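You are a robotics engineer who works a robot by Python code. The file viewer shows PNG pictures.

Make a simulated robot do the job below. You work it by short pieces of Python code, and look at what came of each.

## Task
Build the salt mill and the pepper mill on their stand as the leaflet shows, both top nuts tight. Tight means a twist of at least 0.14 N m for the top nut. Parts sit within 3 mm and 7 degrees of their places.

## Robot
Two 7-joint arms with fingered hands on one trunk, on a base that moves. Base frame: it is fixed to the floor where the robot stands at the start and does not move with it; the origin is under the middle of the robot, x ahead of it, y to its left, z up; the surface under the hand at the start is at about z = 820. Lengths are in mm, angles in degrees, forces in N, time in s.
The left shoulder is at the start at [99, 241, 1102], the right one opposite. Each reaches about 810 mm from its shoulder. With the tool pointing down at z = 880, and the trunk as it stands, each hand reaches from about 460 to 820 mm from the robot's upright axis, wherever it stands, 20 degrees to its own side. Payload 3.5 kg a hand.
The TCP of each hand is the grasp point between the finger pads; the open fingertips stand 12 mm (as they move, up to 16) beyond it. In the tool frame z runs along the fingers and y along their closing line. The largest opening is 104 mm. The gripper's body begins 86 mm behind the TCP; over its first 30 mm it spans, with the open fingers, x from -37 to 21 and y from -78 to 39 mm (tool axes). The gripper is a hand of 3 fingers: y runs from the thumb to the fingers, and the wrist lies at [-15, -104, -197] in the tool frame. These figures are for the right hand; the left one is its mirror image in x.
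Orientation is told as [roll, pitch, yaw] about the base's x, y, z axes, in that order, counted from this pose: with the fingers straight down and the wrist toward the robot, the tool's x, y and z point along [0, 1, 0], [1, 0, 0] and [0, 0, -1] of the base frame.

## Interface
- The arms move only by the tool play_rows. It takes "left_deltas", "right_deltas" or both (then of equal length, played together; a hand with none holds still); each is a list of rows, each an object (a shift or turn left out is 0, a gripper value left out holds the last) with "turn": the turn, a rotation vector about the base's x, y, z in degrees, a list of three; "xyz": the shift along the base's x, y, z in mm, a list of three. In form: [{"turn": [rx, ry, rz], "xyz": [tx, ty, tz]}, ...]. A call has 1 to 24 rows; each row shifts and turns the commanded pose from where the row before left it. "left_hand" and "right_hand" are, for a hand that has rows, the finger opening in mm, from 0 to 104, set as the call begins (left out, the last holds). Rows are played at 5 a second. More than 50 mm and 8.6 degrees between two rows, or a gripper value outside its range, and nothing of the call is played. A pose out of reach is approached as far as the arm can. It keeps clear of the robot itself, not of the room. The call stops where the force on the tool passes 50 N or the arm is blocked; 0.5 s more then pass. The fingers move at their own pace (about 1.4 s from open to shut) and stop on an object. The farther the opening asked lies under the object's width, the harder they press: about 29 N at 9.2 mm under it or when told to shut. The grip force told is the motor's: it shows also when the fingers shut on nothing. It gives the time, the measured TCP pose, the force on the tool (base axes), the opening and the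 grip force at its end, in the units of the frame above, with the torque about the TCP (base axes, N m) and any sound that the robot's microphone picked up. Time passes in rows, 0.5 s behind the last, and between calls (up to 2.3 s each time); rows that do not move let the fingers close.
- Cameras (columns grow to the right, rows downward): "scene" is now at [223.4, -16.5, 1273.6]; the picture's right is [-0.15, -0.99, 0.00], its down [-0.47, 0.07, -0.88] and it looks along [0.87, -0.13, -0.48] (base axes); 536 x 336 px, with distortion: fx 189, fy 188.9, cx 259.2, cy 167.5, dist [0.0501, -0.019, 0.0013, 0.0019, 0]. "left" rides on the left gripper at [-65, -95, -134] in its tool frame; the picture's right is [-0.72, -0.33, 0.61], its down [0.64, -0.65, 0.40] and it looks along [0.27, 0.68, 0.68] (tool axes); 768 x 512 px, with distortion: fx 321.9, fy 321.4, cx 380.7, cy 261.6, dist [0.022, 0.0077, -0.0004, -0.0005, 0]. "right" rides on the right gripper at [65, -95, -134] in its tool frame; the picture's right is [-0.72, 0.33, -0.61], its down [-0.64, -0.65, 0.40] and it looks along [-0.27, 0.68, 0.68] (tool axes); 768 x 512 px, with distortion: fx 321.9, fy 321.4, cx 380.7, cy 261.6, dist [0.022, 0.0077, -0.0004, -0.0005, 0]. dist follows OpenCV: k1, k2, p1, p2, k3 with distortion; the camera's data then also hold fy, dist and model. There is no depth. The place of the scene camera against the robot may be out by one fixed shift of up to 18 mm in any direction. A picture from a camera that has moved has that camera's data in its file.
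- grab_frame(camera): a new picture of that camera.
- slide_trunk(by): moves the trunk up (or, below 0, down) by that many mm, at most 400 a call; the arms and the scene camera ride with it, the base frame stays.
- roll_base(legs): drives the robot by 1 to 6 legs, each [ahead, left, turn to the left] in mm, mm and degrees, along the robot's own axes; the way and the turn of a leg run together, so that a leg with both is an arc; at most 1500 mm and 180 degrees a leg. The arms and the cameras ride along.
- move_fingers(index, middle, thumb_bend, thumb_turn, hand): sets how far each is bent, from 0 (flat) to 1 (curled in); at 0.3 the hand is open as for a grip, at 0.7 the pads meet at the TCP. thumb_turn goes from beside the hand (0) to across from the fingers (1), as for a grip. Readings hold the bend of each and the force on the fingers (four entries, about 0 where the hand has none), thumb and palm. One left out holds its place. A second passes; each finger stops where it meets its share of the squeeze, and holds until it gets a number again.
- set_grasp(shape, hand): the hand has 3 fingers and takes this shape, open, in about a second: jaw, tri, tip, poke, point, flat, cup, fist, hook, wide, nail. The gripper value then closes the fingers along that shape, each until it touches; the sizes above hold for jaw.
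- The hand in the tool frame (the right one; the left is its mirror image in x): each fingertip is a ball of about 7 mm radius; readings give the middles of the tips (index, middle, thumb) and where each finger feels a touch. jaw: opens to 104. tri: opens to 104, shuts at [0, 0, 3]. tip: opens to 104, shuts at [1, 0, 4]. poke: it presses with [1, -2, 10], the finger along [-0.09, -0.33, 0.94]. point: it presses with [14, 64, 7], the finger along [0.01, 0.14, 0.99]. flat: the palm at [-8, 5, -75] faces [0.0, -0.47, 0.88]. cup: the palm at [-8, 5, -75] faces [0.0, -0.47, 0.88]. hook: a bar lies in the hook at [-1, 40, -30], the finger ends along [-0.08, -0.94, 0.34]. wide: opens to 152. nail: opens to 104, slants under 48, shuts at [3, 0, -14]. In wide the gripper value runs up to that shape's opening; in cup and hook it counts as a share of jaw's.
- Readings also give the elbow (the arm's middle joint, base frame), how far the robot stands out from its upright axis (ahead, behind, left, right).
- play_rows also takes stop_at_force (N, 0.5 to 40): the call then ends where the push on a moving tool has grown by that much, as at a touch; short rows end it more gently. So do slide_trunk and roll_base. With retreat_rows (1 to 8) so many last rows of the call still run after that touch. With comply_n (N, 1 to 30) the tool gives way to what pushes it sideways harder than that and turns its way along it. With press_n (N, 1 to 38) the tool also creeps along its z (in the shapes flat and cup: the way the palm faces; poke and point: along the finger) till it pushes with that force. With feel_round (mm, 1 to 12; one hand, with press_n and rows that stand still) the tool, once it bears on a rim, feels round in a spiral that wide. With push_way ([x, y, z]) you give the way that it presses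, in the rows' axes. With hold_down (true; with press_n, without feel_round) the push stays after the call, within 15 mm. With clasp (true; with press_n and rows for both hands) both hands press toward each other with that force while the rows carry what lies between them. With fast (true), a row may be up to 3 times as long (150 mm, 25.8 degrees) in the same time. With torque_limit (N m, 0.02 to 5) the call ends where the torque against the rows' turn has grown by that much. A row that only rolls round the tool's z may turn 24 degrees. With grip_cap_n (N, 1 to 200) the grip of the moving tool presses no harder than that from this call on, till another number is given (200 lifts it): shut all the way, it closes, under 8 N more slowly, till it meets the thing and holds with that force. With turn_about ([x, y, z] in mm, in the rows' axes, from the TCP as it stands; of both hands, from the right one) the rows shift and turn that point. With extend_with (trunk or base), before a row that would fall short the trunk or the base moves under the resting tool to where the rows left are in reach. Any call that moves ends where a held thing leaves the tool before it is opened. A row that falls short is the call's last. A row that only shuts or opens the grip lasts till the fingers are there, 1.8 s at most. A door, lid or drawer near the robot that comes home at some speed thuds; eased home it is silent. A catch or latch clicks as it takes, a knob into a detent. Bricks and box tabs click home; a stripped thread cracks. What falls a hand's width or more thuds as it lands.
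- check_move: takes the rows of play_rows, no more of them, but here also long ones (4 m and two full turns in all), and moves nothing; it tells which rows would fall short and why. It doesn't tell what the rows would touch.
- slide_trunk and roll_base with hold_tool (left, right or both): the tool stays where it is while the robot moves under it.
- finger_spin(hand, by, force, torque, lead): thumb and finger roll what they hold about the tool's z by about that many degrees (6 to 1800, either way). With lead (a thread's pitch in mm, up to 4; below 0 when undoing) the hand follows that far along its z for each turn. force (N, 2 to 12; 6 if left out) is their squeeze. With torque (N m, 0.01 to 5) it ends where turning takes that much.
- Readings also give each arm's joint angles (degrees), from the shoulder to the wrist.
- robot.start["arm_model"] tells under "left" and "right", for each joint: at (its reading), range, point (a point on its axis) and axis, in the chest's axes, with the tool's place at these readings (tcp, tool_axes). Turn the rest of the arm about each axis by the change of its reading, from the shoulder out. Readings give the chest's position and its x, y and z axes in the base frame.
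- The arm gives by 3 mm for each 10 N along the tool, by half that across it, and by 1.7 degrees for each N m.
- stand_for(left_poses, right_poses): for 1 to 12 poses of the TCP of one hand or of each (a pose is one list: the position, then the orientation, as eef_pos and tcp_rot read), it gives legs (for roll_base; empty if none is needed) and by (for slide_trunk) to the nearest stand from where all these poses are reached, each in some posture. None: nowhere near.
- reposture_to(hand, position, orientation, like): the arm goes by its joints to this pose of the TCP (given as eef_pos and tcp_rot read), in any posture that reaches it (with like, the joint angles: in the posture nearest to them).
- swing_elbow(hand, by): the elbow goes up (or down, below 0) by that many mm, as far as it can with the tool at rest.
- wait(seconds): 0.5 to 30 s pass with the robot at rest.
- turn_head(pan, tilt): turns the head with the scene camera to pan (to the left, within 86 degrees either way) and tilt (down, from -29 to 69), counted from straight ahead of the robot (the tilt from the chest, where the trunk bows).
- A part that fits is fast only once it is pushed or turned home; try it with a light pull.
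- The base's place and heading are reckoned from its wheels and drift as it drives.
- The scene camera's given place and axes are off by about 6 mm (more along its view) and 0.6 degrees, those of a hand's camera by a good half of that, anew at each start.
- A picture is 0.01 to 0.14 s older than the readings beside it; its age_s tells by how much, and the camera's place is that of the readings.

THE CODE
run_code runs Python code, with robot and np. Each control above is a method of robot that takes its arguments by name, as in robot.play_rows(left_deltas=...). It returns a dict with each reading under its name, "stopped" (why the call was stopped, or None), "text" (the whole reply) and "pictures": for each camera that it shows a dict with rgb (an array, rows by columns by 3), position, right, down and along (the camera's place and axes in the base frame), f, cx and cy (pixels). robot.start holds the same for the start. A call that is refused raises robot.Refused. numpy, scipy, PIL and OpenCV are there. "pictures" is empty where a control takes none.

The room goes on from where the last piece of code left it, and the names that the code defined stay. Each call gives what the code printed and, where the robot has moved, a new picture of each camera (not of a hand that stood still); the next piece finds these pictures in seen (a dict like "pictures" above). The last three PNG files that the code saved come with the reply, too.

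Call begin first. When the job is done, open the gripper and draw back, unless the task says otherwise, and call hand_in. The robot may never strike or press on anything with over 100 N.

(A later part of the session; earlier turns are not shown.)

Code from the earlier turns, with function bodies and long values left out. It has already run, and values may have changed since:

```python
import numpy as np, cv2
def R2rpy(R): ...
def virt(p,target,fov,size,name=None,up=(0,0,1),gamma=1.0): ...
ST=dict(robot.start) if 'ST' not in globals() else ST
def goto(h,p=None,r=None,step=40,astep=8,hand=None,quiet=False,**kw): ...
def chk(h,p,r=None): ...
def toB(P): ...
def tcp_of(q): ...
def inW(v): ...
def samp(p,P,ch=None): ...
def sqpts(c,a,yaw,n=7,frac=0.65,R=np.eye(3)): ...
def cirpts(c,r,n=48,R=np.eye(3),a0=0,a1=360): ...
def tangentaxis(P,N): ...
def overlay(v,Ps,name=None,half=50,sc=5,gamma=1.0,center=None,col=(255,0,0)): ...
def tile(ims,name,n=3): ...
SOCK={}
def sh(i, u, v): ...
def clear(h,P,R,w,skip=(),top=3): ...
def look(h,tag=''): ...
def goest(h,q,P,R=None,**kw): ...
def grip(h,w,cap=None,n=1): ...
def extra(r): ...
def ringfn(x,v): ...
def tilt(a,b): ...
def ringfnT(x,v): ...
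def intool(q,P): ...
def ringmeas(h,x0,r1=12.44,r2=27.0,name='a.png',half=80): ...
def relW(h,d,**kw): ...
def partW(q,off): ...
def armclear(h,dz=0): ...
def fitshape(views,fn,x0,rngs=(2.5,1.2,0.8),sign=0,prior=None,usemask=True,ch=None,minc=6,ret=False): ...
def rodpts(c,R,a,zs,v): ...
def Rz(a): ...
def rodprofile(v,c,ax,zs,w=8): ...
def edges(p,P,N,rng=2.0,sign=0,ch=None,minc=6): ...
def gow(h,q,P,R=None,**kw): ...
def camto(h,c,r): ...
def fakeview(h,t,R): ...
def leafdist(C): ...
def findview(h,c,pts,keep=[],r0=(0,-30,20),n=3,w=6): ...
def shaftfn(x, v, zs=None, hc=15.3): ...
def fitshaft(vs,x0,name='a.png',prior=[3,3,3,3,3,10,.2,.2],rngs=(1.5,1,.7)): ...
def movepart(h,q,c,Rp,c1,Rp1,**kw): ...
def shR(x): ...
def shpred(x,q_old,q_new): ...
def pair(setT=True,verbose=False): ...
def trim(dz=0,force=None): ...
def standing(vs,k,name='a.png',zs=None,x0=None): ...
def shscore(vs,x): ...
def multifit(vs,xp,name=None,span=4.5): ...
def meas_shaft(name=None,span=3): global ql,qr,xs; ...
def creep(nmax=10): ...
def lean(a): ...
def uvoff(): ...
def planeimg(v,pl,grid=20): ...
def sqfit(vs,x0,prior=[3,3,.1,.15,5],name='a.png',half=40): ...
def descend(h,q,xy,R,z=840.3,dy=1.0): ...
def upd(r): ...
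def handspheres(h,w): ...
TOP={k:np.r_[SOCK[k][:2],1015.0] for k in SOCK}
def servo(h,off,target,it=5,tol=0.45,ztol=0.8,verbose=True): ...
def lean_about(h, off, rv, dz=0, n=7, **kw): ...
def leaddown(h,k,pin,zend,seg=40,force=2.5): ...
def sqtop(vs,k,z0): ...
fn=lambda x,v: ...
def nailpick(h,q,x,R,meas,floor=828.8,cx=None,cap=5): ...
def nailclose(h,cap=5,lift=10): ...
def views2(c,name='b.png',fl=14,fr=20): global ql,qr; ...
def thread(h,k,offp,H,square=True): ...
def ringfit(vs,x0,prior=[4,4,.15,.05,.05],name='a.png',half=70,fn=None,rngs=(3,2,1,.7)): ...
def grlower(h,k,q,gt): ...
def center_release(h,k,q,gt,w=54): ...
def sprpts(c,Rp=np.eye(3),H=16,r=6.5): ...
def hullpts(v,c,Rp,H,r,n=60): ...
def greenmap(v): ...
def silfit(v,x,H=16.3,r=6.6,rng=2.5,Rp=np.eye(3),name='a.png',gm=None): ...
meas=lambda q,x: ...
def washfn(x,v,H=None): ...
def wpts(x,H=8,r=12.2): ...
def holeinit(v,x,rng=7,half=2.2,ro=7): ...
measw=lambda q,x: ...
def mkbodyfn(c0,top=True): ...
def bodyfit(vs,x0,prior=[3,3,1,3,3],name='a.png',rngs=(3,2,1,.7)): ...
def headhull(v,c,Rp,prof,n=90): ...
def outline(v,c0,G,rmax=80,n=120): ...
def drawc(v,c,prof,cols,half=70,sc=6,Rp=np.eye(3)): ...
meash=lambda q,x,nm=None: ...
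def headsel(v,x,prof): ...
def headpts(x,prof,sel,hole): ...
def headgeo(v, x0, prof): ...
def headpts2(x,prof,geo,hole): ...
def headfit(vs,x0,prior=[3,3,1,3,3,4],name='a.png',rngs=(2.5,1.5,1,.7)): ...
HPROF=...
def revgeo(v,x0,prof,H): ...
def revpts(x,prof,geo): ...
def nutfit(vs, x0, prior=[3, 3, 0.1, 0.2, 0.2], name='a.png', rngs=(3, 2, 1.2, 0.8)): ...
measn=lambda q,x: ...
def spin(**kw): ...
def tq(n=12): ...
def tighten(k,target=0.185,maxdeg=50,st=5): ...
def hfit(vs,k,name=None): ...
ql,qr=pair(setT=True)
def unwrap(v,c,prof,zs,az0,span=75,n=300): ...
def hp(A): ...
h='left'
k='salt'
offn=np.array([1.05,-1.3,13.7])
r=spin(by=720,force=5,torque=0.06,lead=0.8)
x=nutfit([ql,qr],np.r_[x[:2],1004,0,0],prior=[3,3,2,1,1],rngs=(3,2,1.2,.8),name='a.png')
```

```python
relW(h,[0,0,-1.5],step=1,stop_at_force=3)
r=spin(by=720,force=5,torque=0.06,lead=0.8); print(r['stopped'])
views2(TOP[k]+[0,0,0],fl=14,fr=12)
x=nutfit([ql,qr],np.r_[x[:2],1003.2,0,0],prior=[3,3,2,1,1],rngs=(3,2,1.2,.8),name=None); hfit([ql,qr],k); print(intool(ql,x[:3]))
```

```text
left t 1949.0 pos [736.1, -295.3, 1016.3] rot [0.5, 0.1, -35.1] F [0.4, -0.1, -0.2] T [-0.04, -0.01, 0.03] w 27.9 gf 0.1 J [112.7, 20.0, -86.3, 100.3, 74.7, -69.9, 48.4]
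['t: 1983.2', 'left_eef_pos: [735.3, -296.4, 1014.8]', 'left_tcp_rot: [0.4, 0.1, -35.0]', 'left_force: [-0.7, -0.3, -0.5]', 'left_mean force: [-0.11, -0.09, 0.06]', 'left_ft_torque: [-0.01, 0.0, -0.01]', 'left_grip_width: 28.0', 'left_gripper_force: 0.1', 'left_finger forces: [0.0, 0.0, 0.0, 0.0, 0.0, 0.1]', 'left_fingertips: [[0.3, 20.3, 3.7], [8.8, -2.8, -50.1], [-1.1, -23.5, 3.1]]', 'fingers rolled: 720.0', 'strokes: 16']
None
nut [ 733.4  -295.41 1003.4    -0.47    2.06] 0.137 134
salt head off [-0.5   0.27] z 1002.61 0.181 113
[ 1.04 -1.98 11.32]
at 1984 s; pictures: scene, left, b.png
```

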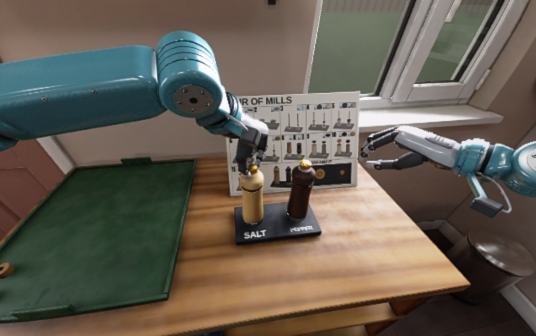

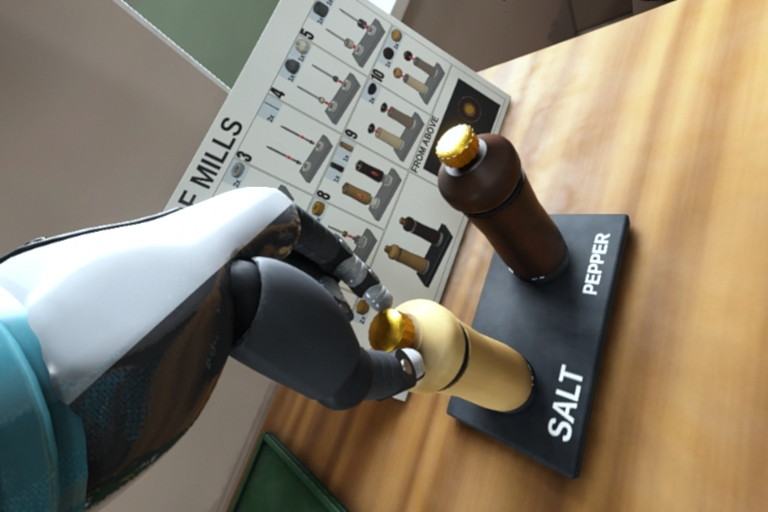

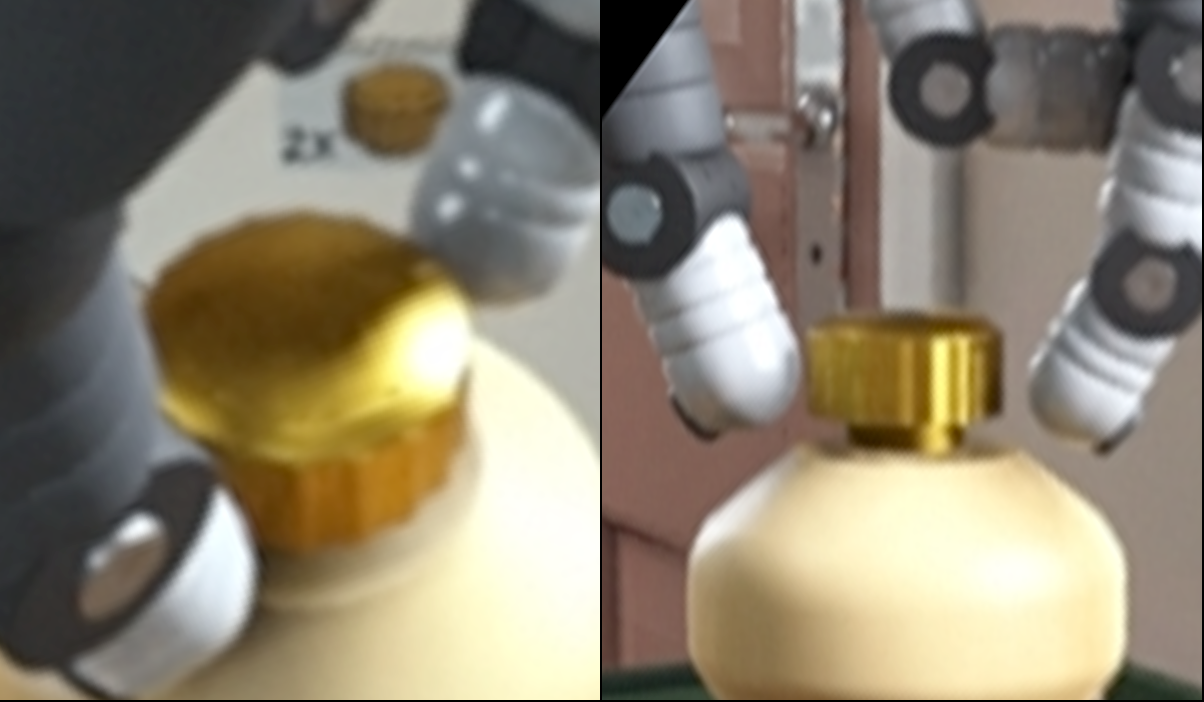

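```python
relW(h,[0,0,2],step=1,stop_at_force=3)
r=spin(by=240,force=7,torque=0.06,lead=0.8); print(r['stopped']); print(r['text'][:300])
views2(TOP[k]+[0,0,0],fl=14,fr=12)
x=nutfit([ql,qr],np.r_[x[:2],1003.2,0,0],prior=[3,3,2,1,1],rngs=(3,2,1.2,.8),name=None); hfit([ql,qr],k); print(intool(ql,x[:3]))
```

```text
left t 1984.4 pos [735.7, -296.9, 1016.5] rot [0.4, 0.1, -35.0] F [0.1, 0.6, -0.3] T [-0.01, -0.03, -0.01] w 28.5 gf 0.1 J [112.7, 19.8, -86.2, 100.3, 74.7, -70.0, 48.4]
['t: 1995.3', 'left_eef_pos: [735.8, -297.0, 1016.0]', 'left_tcp_rot: [0.4, 0.1, -35.0]', 'left_force: [-0.3, 0.0, -0.6]', 'left_mean force: [-0.02, -0.12, -0.07]', 'left_ft_torque: [0.01, 0.02, 0.01]', 'left_grip_width: 29.2', 'left_gripper_force: 0.0', 'left_finger forces: [0.0, 0.0, 0.1, 0.0, 0.0, 0.0]', 'left_fingertips: [[-5.4, 19.3, 3.5], [7.7, -3.0, -50.0], [4.9, -20.8, 3.4]]', 'fingers rolled: 247.0', 'strokes: 4']
None
t: 1995.3
left_eef_pos: [735.8, -297.0, 1016.0]
left_tcp_rot: [0.4, 0.1, -35.0]
left_force: [-0.3, 0.0, -0.6]
left_mean force: [-0.02, -0.12, -0.07]
left_ft_torque: [0.01, 0.02, 0.01]
left_grip_width: 29.2
left_gripper_force: 0.0
left_shape: tip
left_bend: [0.61, 0.95, 0.6, 1.0]
left_finger forces: 
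nut [ 733.86 -295.32 1003.23   -0.43    1.35] 0.158 129
salt head off [-0.64 -0.43] z 1002.64 0.201 117
[ 1.41 -1.7  13.01]
at 1996 s; pictures: scene, b.png
```

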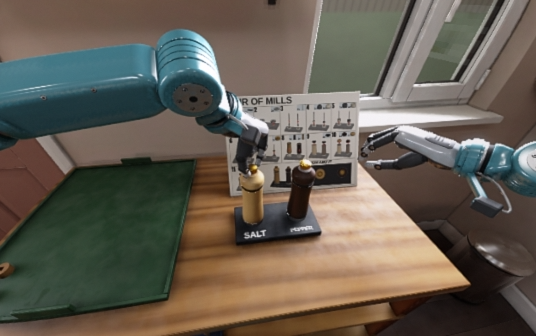

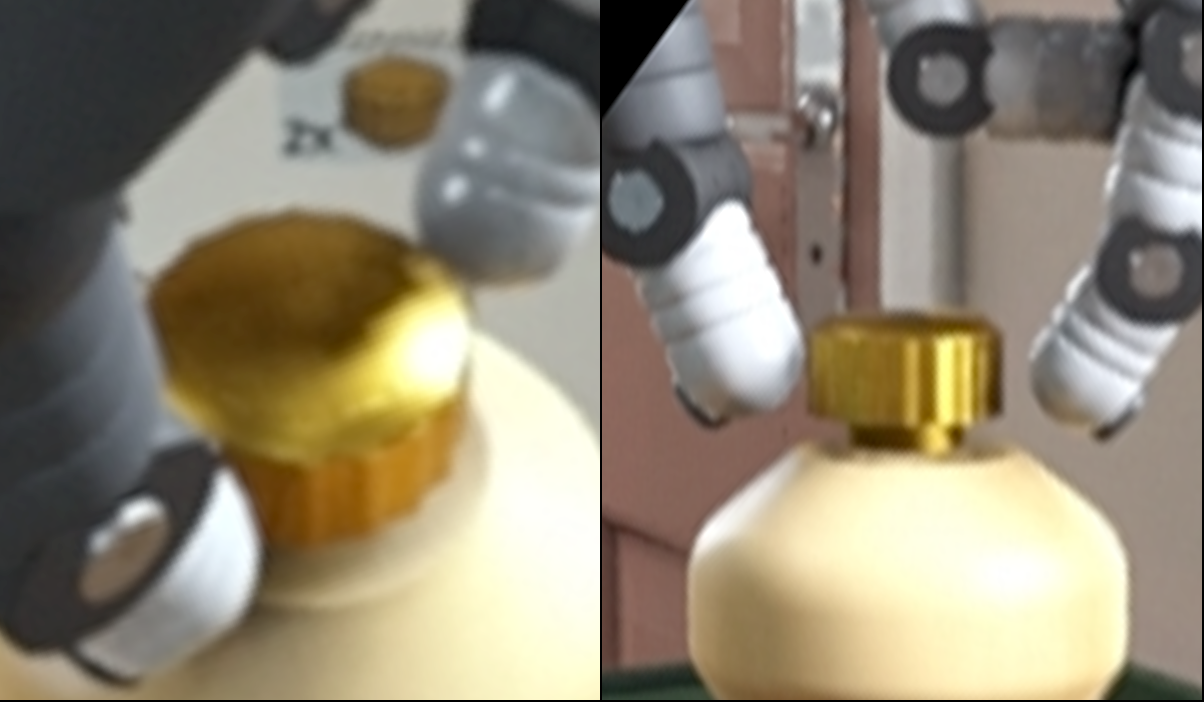

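```python
grip(h,32,n=2)
relW(h,[0.4,0.8,0],step=1,stop_at_force=3)
t0=tq(6); print('zero',t0)
grip(h,0,cap=28,n=5)
print('gripped',tq(3))
def wturn(a,n,lim):
    r=upd(robot.play_rows(**{h+'_deltas':[dict(turn=[0,0,-a])]*n},torque_limit=lim))
    print(r['stopped'], r[h+'_tcp_rot'], r[h+'_ft_torque'], r[h+'_grip_width'], r[h+'_finger forces'], r[h+'_touch'], r.get('heard'))
    return r
r=wturn(2,5,0.19); print(tq(2))
```

```text
grip 32.8 gf 0.1 ff [0.1, 0.0, 0.1, 0.0, 0.1, 0.1] F [-0.1, -0.7, 1.0] [[-0.2, 23.0, 4.9], [8.4, -3.6, -46.8], [-0.2, -23.8, 3.1]]
left t 1996.8 pos [736.2, -295.0, 1016.2] rot [0.4, 0.1, -35.0] F [0.0, -0.3, 0.1] T [0.01, -0.02, 0.0] w 33.1 gf 0.1 J [112.6, 20.0, -86.2, 100.4, 74.6, -69.9, 48.4]
zero (array([-0.01, -0.01, -0.  ]), np.float64(0.026246692913372706), array([ 0.11,  0.03, -0.12]))
grip 17.1 gf 28.5 ff [25.1, 0.1, 0.0, 0.0, 24.9, 0.0] F [-0.6, -0.1, -0.2] [[-0.1, 15.1, 3.5], [8.7, -2.9, -57.8], [0.0, -17.8, 3.9]]
gripped (array([ 0.  , -0.01,  0.01]), np.float64(0.016996731711975948), array([-0.3 , -0.22,  0.04]))
None [0.3, 0.2, -44.9] [-0.01, -0.05, 0.01] 17.2 [25.4, 0.1, 0.0, 0.0, 25.4, 0.0] [[-0.7, 10.5, 4.3], None, [0.0, -12.2, 2.1]] None
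(array([-0.02, -0.03,  0.06]), np.float64(0.02), array([-0.03, -0.22,  2.4 ]))
at 2006 s; pictures: scene, left
```

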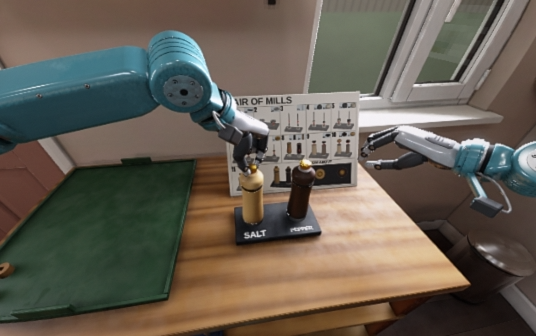

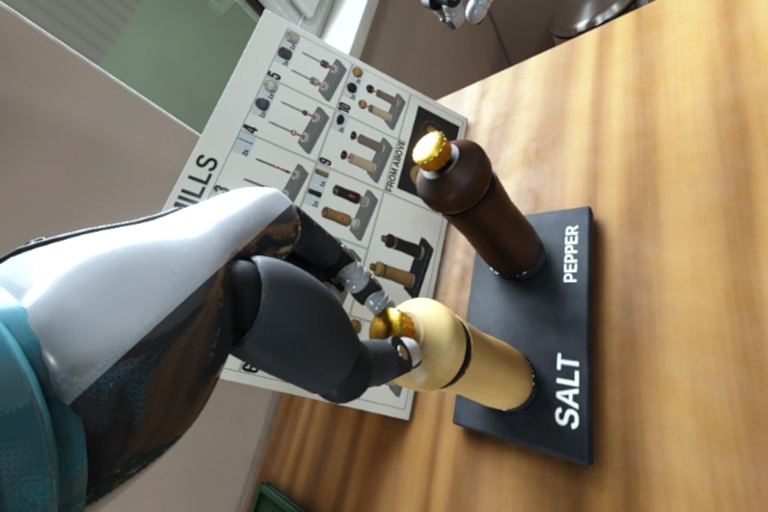

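```python
r=wturn(2,5,0.17); t=tq(3); print(t)
if t[0][2]<0.15:
    r=wturn(2,5,max(0.08,0.21-t[0][2])); t=tq(3); print(t)
```

```text
None [0.2, -0.1, -54.8] [-0.01, -0.01, 0.11] 17.2 [25.1, 0.0, 0.0, 0.0, 25.6, 0.0] [[0.0, 12.1, 3.6], None, [0.0, -11.1, 2.5]] None
(array([-0.02,  0.01,  0.13]), np.float64(0.020548046676563257), array([-0.48, -0.17, -0.2 ]))
STOPPED: stopped in row 5 (left hand): the held thing left the tool; 
stopped in row 5 (left hand): the held thing left the tool; the commanded pose is now the measured one [0.3, 0.0, -62.4] [0.02, -0.04, 0.0] 0.1 [0.0, 0.0, 0.0, 0.1, 0.7, 0.0] [None, None, [6.6, -8.2, 9.0]] None
(array([ 0.  , -0.02,  0.01]), np.float64(0.023570226039551584), array([-0.76, -0.28, -0.13]))
at 2012 s; pictures: scene, left
```

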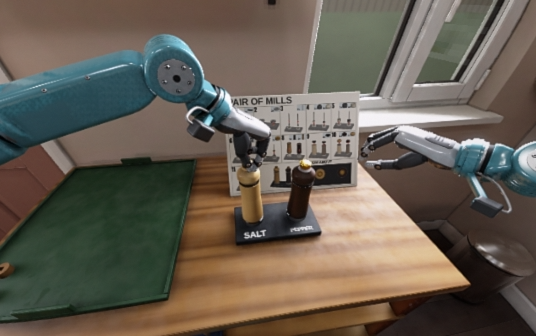

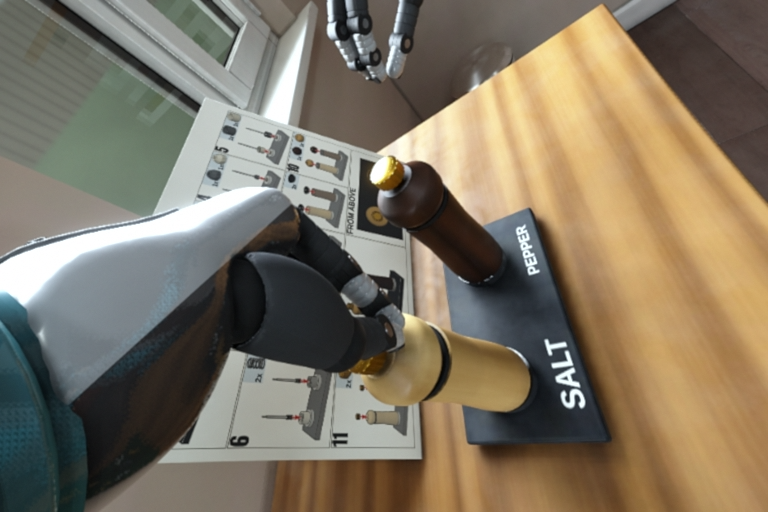

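```python
r=upd(robot.wait(seconds=0.5)); print(r['text'][:900])
ql,qr=pair(setT=False)
c=np.r_[SOCK[k][:2],930]
tile([virt(ql,c,55,(600,800),gamma=0.8)['rgb'],virt(qr,c,45,(600,800),gamma=0.8)['rgb']],'b.png',2)
c=np.r_[SOCK[k][:2],1005]
tile([virt(ql,c,30,(600,600),gamma=0.8)['rgb'],virt(qr,c,22,(600,600),gamma=0.8)['rgb']],'a.png',2)
print(tcp_of(ql)[0], R2rpy(tcp_of(ql)[1]))
```

```text
t: 2012.4
left_eef_pos: [734.1, -294.7, 1015.9]
left_tcp_rot: [0.3, -0.1, -62.4]
left_force: [-0.8, 0.2, 0.7]
left_mean force: [-0.87, 0.22, -0.1]
left_ft_torque: [0.07, 0.01, -0.03]
left_grip_width: 0.5
left_gripper_force: 28.1
left_shape: tip
left_bend: [0.7, 1.0, 0.7, 1.0]
left_finger forces: [0.1, 0.1, 0.0, 0.0, 0.0, 0.1]
left_fingertips: [[-1.6, 3.6, 4.1], [8.4, -1.7, -58.8], [3.2, -3.3, 2.0]]
left_joint angles: [106.8, 21.8, -80.1, 93.1, 89.7, -64.9, 9.2]
left_elbow: [583.1, 50.6, 1154.3]
right_eef_pos: [755.9, -560.1, 1008.5]
right_tcp_rot: [0.1, -40.0, 40.0]
right_force: [0.0, 0.8, 0.0]
right_mean force: [0.1, -0.17, 0.07]
right_ft_torque: [-0.01, -0.04, 0.04]
right_grip_width: 5.2
right_gripper_force: 0.0
right_shape: tri
right_bend: [0.67, 0.68, 0.68, 1.0]
right_finger forces: [0.0, 0.0, 0.0, 0.0, 0.0, 0.0]
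right_fingertips: [[6.9, 10.1, 4.2], [-8.5, 9.5, 4.1], [-0.2, -11.5, 2.
[ 733.66 -296.3  1015.94] [  0.32  -0.09 -63.02]
at 2013 s; pictures: scene, b.png, a.png
```

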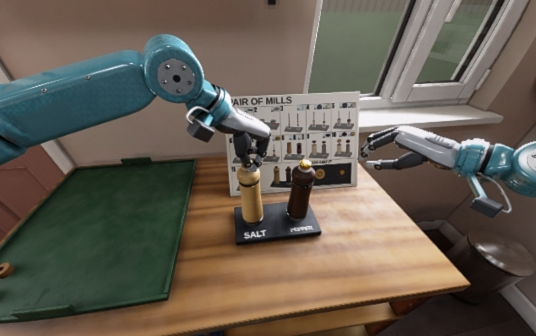

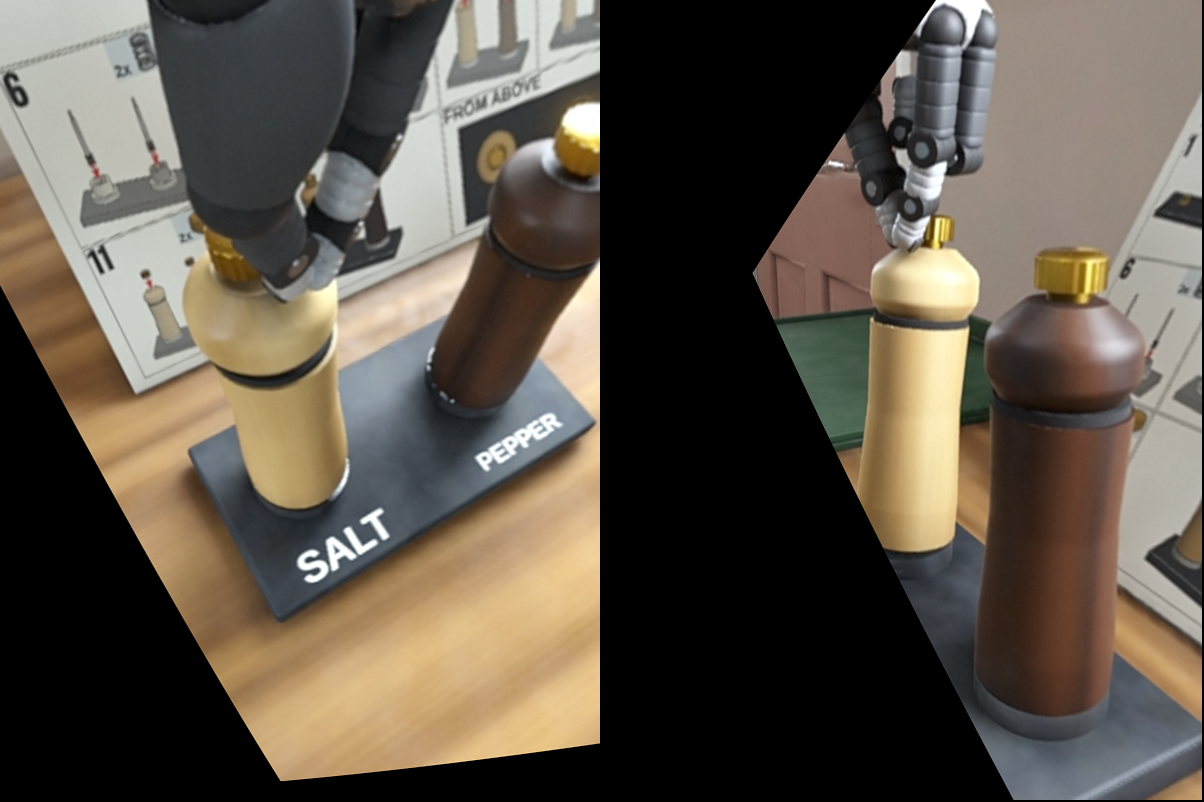

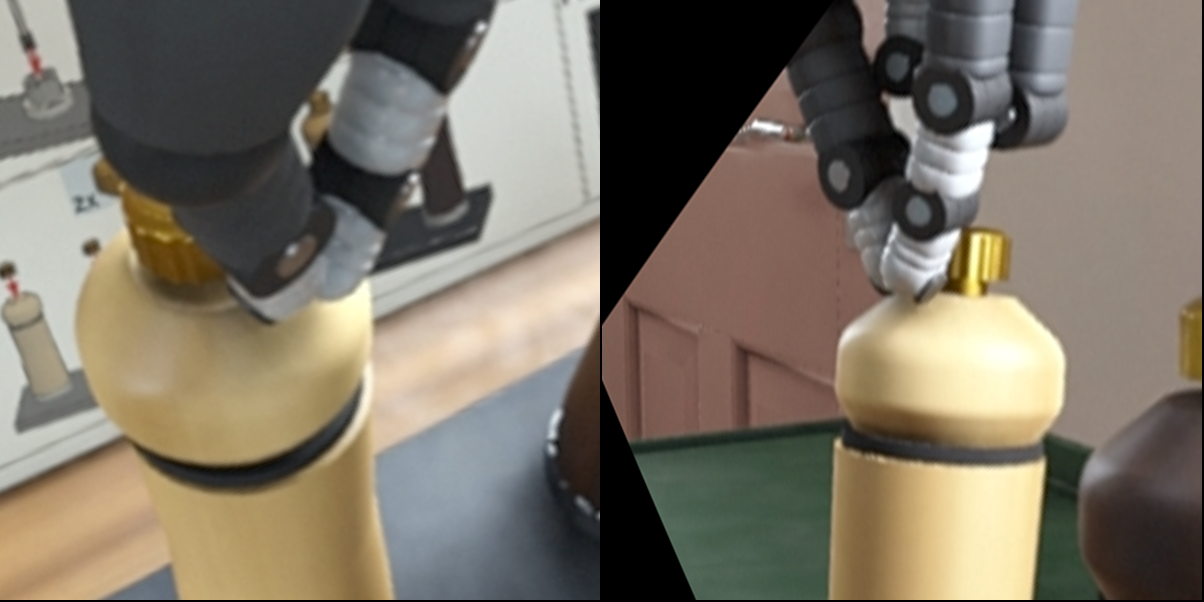

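```python
d=np.array([-0.89,-0.45,0])
for i in range(3):
    relW(h,d*5+[0,0,0.3],step=0.5)
    print(tq(1))
    ql,qr=pair(setT=False)
c=np.r_[SOCK[k][:2],930]
tile([virt(ql,c,55,(600,800),gamma=0.8)['rgb'],virt(qr,c,45,(600,800),gamma=0.8)['rgb']],'b.png',2)
c=np.r_[SOCK[k][:2],1005]
tile([virt(ql,c,30,(600,600),gamma=0.8)['rgb'],virt(qr,c,22,(600,600),gamma=0.8)['rgb']],'a.png',2)
```

```text
left t 2015.0 pos [733.2, -297.5, 1015.3] rot [0.3, 0.0, -62.4] F [-0.4, -0.5, -0.3] T [-0.02, -0.03, 0.02] w 0.5 gf 28.3 J [106.8, 21.6, -80.1, 93.6, 89.4, -64.9, 10.0]
(array([-0.04, -0.03, -0.04]), np.float64(0.0), array([-0.24, -0.34,  0.11]))
left t 2018.2 pos [727.2, -299.1, 1015.5] rot [0.3, -0.1, -62.4] F [-0.6, -1.4, 0.9] T [0.0, 0.01, 0.01] w 0.5 gf 27.6 J [106.8, 21.8, -80.2, 95.0, 88.9, -64.9, 11.2]
(array([0.  , 0.  , 0.01]), np.float64(0.0), array([-0.21, -0.3 ,  0.24]))
left t 2021.4 pos [724.6, -303.4, 1015.4] rot [0.3, 0.0, -62.4] F [-1.5, -0.9, 0.1] T [0.03, 0.03, 0.0] w 0.5 gf 27.9 J [106.9, 21.5, -80.2, 95.7, 88.5, -64.9, 12.2]
(array([ 0.  , -0.02,  0.  ]), np.float64(0.0), array([ 0.02, -0.32,  0.01]))
at 2022 s; pictures: scene, left, b.png, a.png
```

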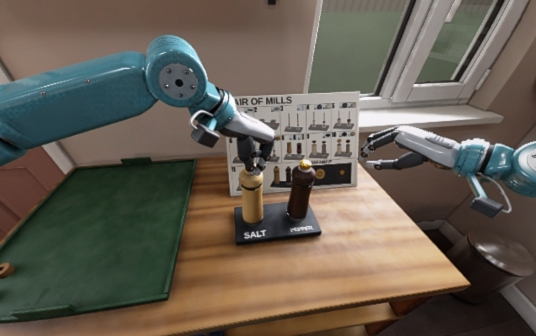

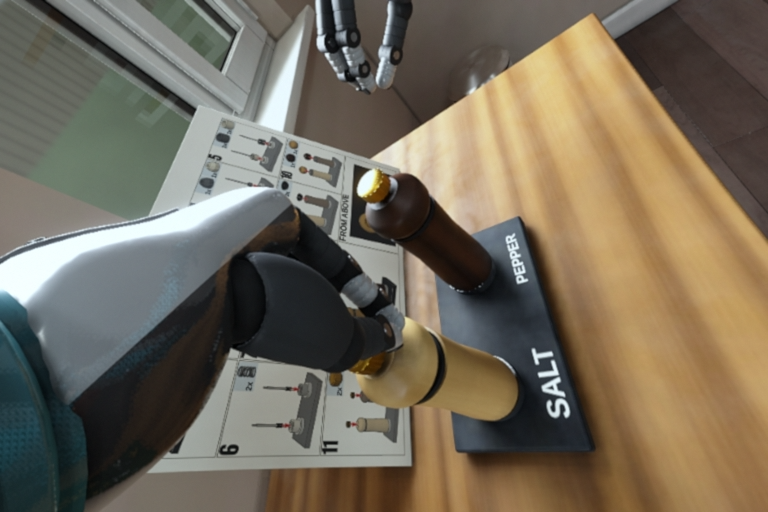

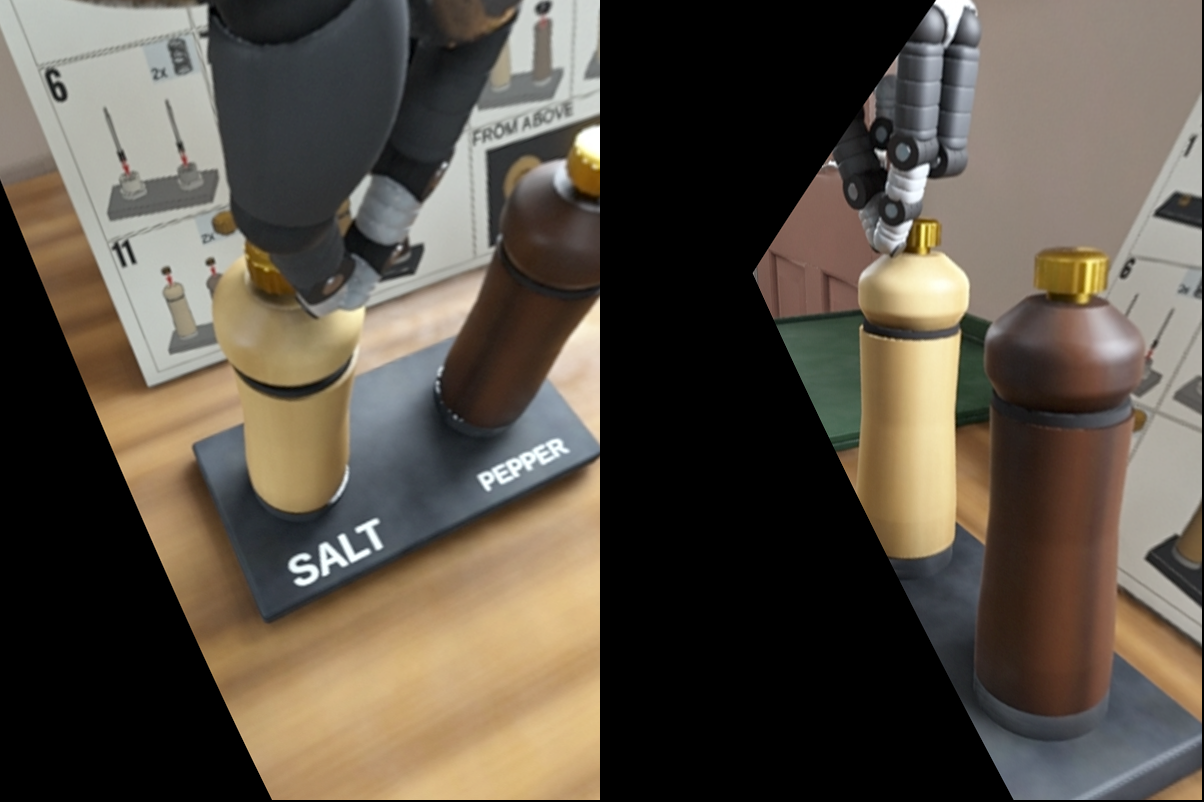

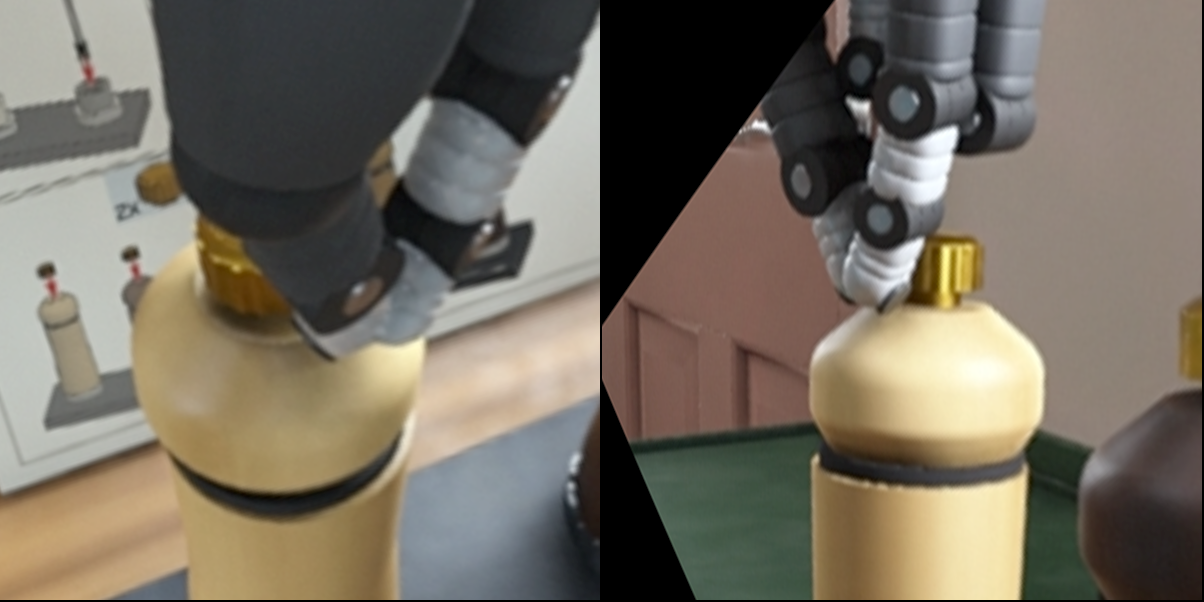

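```python
for i in range(2):
    relW(h,d*6+[0,0,0.5],step=0.6)
    print(tq(1))
relW(h,[0,0,25],step=4)
ql,qr=pair(setT=False)
c=np.r_[SOCK[k][:2],930]
tile([virt(ql,c,55,(600,800),gamma=0.8)['rgb'],virt(qr,c,45,(600,800),gamma=0.8)['rgb']],'b.png',2)
def hfit2(vs,k,x0=None,name='a.png',prior=[8,8,3,4,4,1],rngs=(6,4,3,2,1.2,.7)):
    if x0 is None: x0=np.r_[SOCK[k][:2],1003.2,0,0,4]
    x=np.array(x0,float)
    for it in range(2):
        geos={id(v):headgeo(v,x,HPROF) for v in vs}; fn=lambda x,v:headpts2(x,HPROF,geos[id(v)],False)
        x,r_,n_=fitshape(vs,fn,x,prior=prior,rngs=rngs if it==0 else rngs[2:],usemask=False,minc=2)
    if name: tile([overlay(v,[fn(x,v)[0]],half=70,sc=4,gamma=0.7) for v in vs],name)
    print(k,'head off',x[:2]-SOCK[k][:2],'z',round(x[2],2),'tilt',x[3:5],r_,n_); return x
xh=hfit2([ql,qr],k,np.r_[SOCK[k][:2]+[4,2],1003.5,0,0,4])
```

```text
left t 2024.9 pos [717.5, -305.2, 1016.0] rot [0.3, 0.0, -62.4] F [-0.2, 0.1, -0.3] T [-0.03, 0.01, 0.0] w 0.5 gf 28.1 J [107.0, 21.4, -80.1, 96.8, 88.1, -65.1, 13.6]
(array([0.03, 0.02, 0.05]), np.float64(0.0), array([-0.13, -0.12, -0.14]))
left t 2027.9 pos [712.5, -308.0, 1017.2] rot [0.3, -0.1, -62.4] F [0.5, 0.1, 0.0] T [-0.01, 0.0, 0.0] w 0.5 gf 27.9 J [107.2, 21.2, -80.1, 97.7, 87.7, -65.2, 14.9]
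(array([-0.01, -0.01,  0.02]), np.float64(0.0), array([-0.17, -0.13, -0.3 ]))
left t 2030.2 pos [712.7, -308.5, 1039.9] rot [0.3, -0.1, -62.4] F [-0.3, 0.4, -0.5] T [-0.01, 0.0, 0.03] w 0.5 gf 27.8 J [109.3, 20.4, -78.3, 96.2, 89.9, -67.5, 14.4]
salt head off [1.78 1.39] z 1002.66 tilt [ 0.84 -4.92] 0.179 123
at 2031 s; pictures: scene, left, b.png, a.png
```

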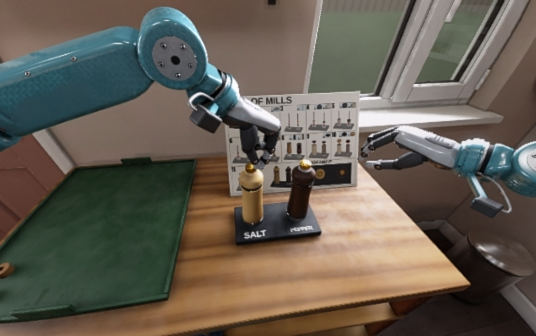

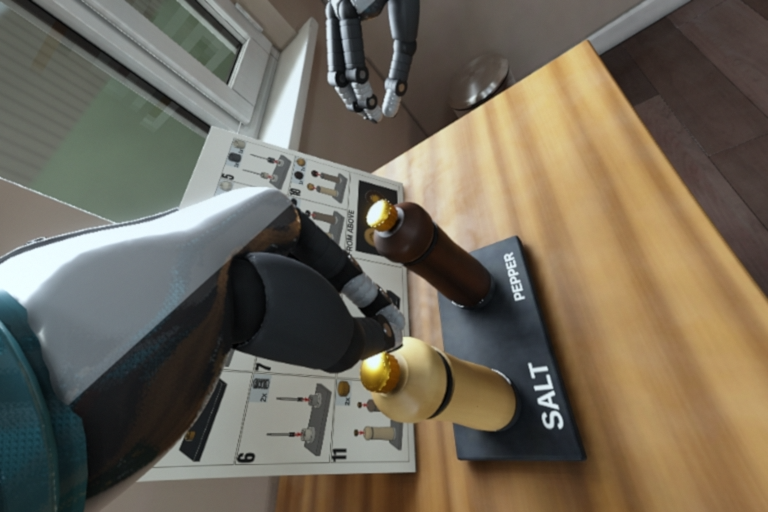

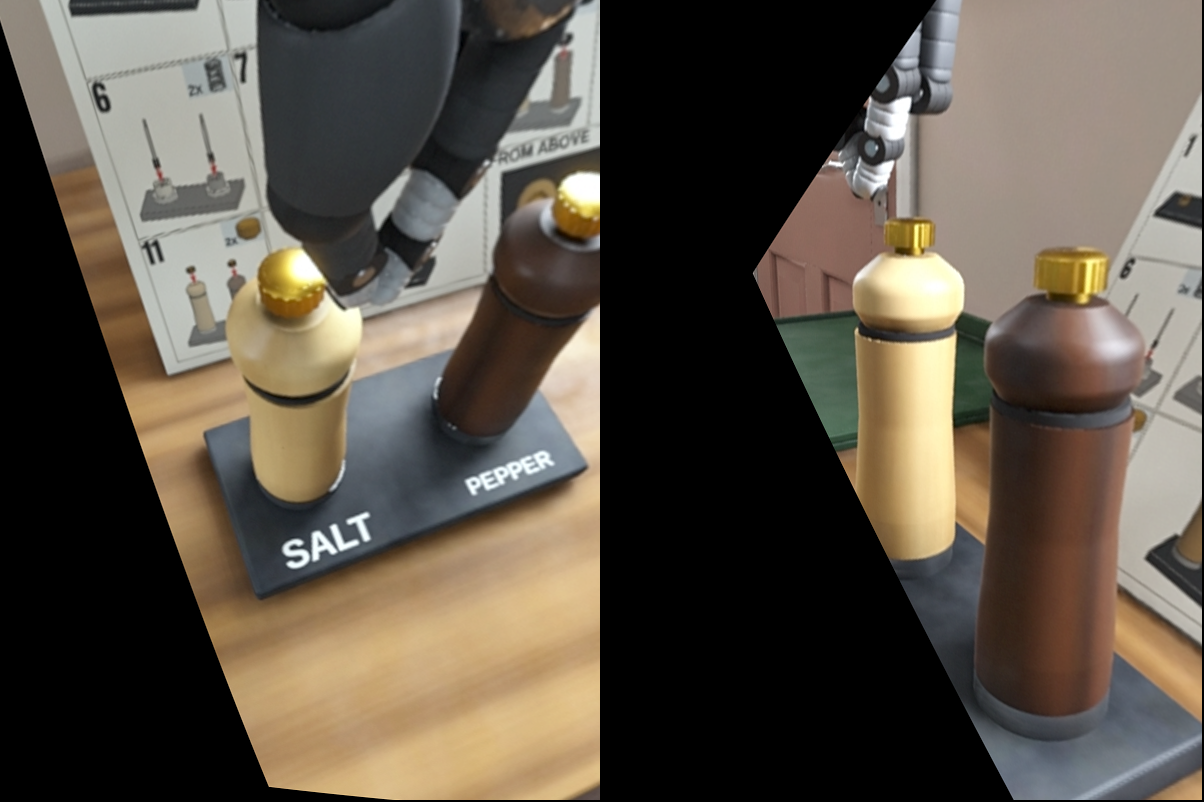

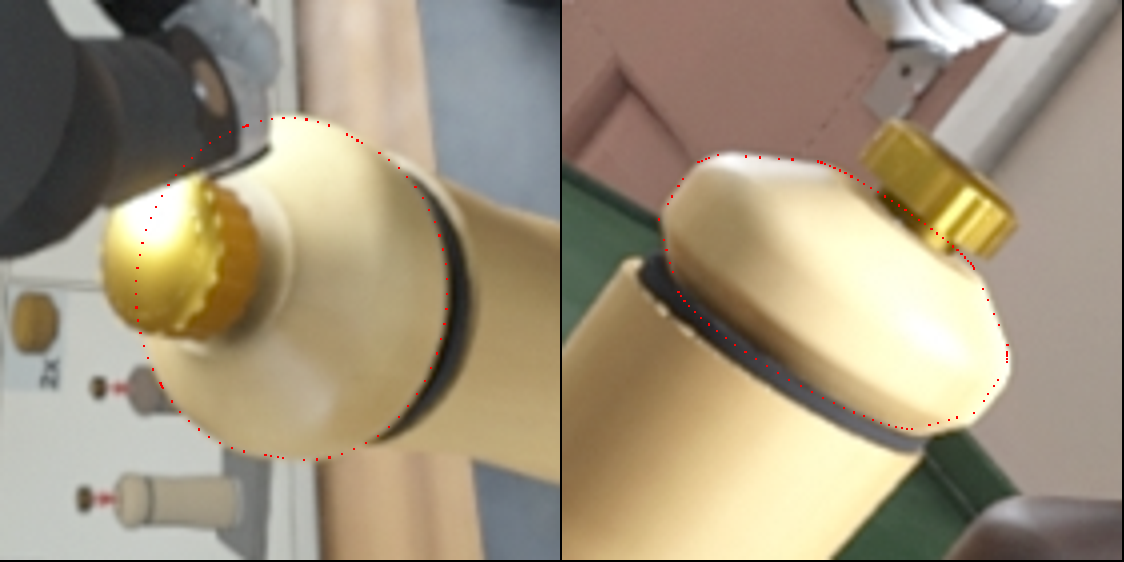

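```python
hfit([ql,qr],k); hfit([ql,qr],'pepper')
x=nutfit([ql,qr],np.r_[SOCK[k][:2]+[2,1.5],1003.2,0,0],prior=[3,3,1,.5,.5],rngs=(3,2,1.2,.8),name='a.png'); print(x[:2]-SOCK[k][:2])
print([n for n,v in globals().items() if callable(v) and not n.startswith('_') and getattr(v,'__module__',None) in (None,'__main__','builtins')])
relW(h,[0,0,25],step=8)
print(chk(h,toB([735,-295,1066]),[0,0,-20]))
```

```text
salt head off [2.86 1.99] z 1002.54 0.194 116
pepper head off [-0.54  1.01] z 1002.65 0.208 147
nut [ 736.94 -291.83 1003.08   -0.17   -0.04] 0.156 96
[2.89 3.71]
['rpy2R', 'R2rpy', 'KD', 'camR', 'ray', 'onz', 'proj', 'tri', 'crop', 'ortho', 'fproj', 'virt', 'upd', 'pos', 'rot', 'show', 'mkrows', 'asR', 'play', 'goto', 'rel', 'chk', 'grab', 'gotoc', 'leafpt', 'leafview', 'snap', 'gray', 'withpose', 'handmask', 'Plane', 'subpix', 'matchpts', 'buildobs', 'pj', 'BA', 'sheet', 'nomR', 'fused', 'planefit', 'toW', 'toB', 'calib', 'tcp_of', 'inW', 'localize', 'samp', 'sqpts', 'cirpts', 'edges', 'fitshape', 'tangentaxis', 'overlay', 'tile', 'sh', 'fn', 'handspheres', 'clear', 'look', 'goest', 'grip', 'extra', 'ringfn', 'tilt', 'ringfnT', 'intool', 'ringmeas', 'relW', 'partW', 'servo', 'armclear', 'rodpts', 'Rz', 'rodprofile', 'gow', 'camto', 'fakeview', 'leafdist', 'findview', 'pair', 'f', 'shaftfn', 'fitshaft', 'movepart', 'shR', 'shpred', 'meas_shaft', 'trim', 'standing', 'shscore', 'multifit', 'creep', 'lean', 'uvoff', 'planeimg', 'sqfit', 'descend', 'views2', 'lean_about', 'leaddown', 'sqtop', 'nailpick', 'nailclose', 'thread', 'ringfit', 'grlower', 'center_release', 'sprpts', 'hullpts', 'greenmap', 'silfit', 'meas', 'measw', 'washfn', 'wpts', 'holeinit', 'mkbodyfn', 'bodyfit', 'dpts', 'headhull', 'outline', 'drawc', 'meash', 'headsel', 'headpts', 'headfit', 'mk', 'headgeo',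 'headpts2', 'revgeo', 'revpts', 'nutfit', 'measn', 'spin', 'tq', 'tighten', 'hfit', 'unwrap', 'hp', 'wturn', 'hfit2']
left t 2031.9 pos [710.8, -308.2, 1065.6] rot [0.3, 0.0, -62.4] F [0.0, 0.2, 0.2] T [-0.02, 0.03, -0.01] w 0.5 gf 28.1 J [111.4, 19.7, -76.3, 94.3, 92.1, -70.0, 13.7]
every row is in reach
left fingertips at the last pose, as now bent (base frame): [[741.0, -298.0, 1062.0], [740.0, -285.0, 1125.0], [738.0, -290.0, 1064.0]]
at 2032 s; pictures: scene, left, a.png
```

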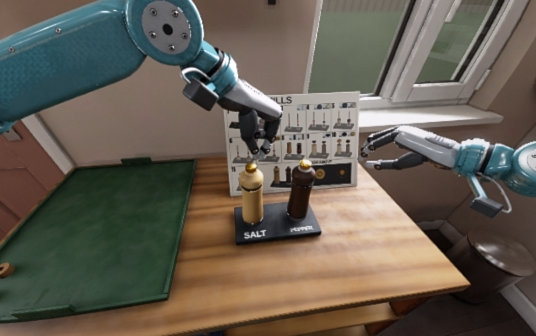

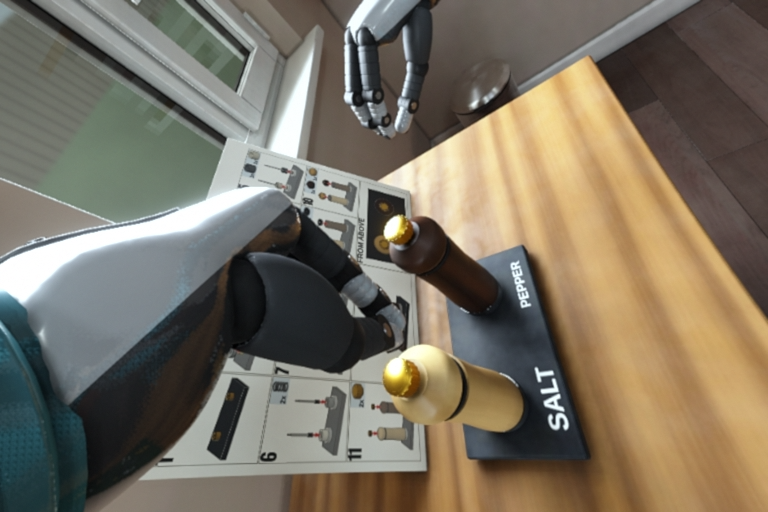

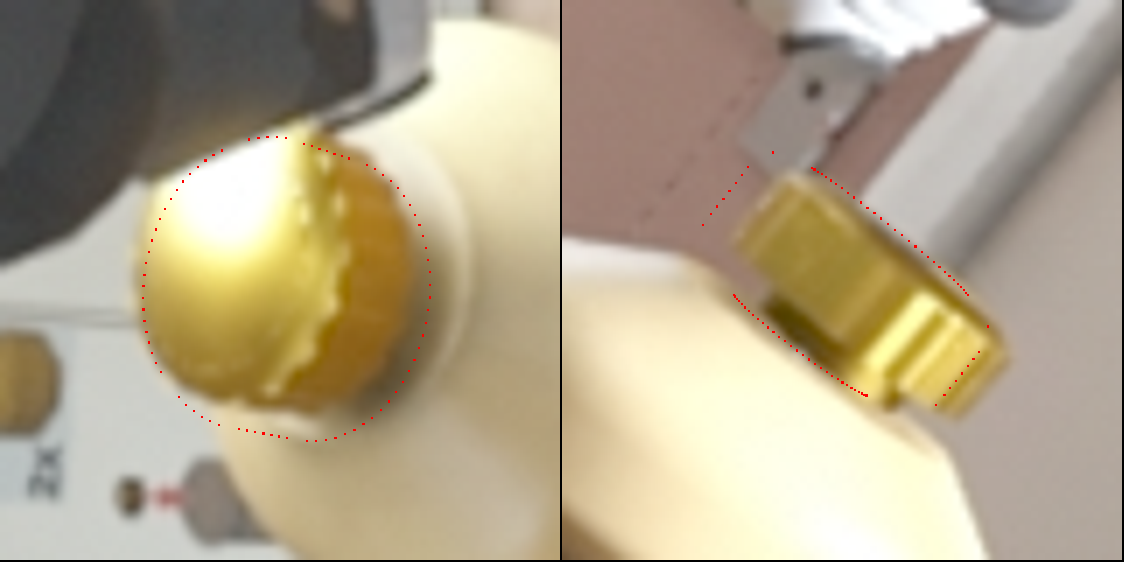

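```python
r=upd(robot.set_grasp(shape='tri',hand=h))
grip(h,36,cap=8,n=7)
goto(h,toB([737,-294,1048]),[0,0,-22],step=10,astep=5)
ql,qr=pair(setT=True)
xh=hfit([ql,qr],k)
x=nutfit([ql,qr],np.r_[SOCK[k][:2]+[5,2],1003.2,0,0],prior=[4,4,1,.5,.5],rngs=(5,4,3,2,1.2,.8),name='a.png'); print(x[:2]-SOCK[k][:2])
c=np.r_[SOCK[k][:2],930]
tile([virt(ql,c,45,(600,800),gamma=0.8)['rgb'],virt(qr,c,35,(600,800),gamma=0.8)['rgb']],'b.png',2)
```

```text
grip 36.3 gf 0.0 ff [0.0, 0.0, 0.0, 0.0, 0.0, 0.1] F [0.8, -1.2, 0.0] [[-7.5, 25.0, 3.8], [8.8, 25.1, 4.5], [0.0, -26.1, 2.7]]
left t 2037.9 pos [740.1, -292.9, 1048.0] rot [-0.1, -0.1, -21.8] F [-0.3, 0.1, -0.2] T [0.03, 0.03, -0.04] w 36.3 gf 0.1 J [118.4, 17.3, -86.4, 98.6, 75.0, -77.1, 61.7]
salt head off [2.68 1.  ] z 1002.91 0.235 122
nut [ 738.62 -293.83 1003.12   -0.03    0.1 ] 0.23 132
[4.57 1.7 ]
at 2038 s; pictures: scene, left, a.png, b.png
```

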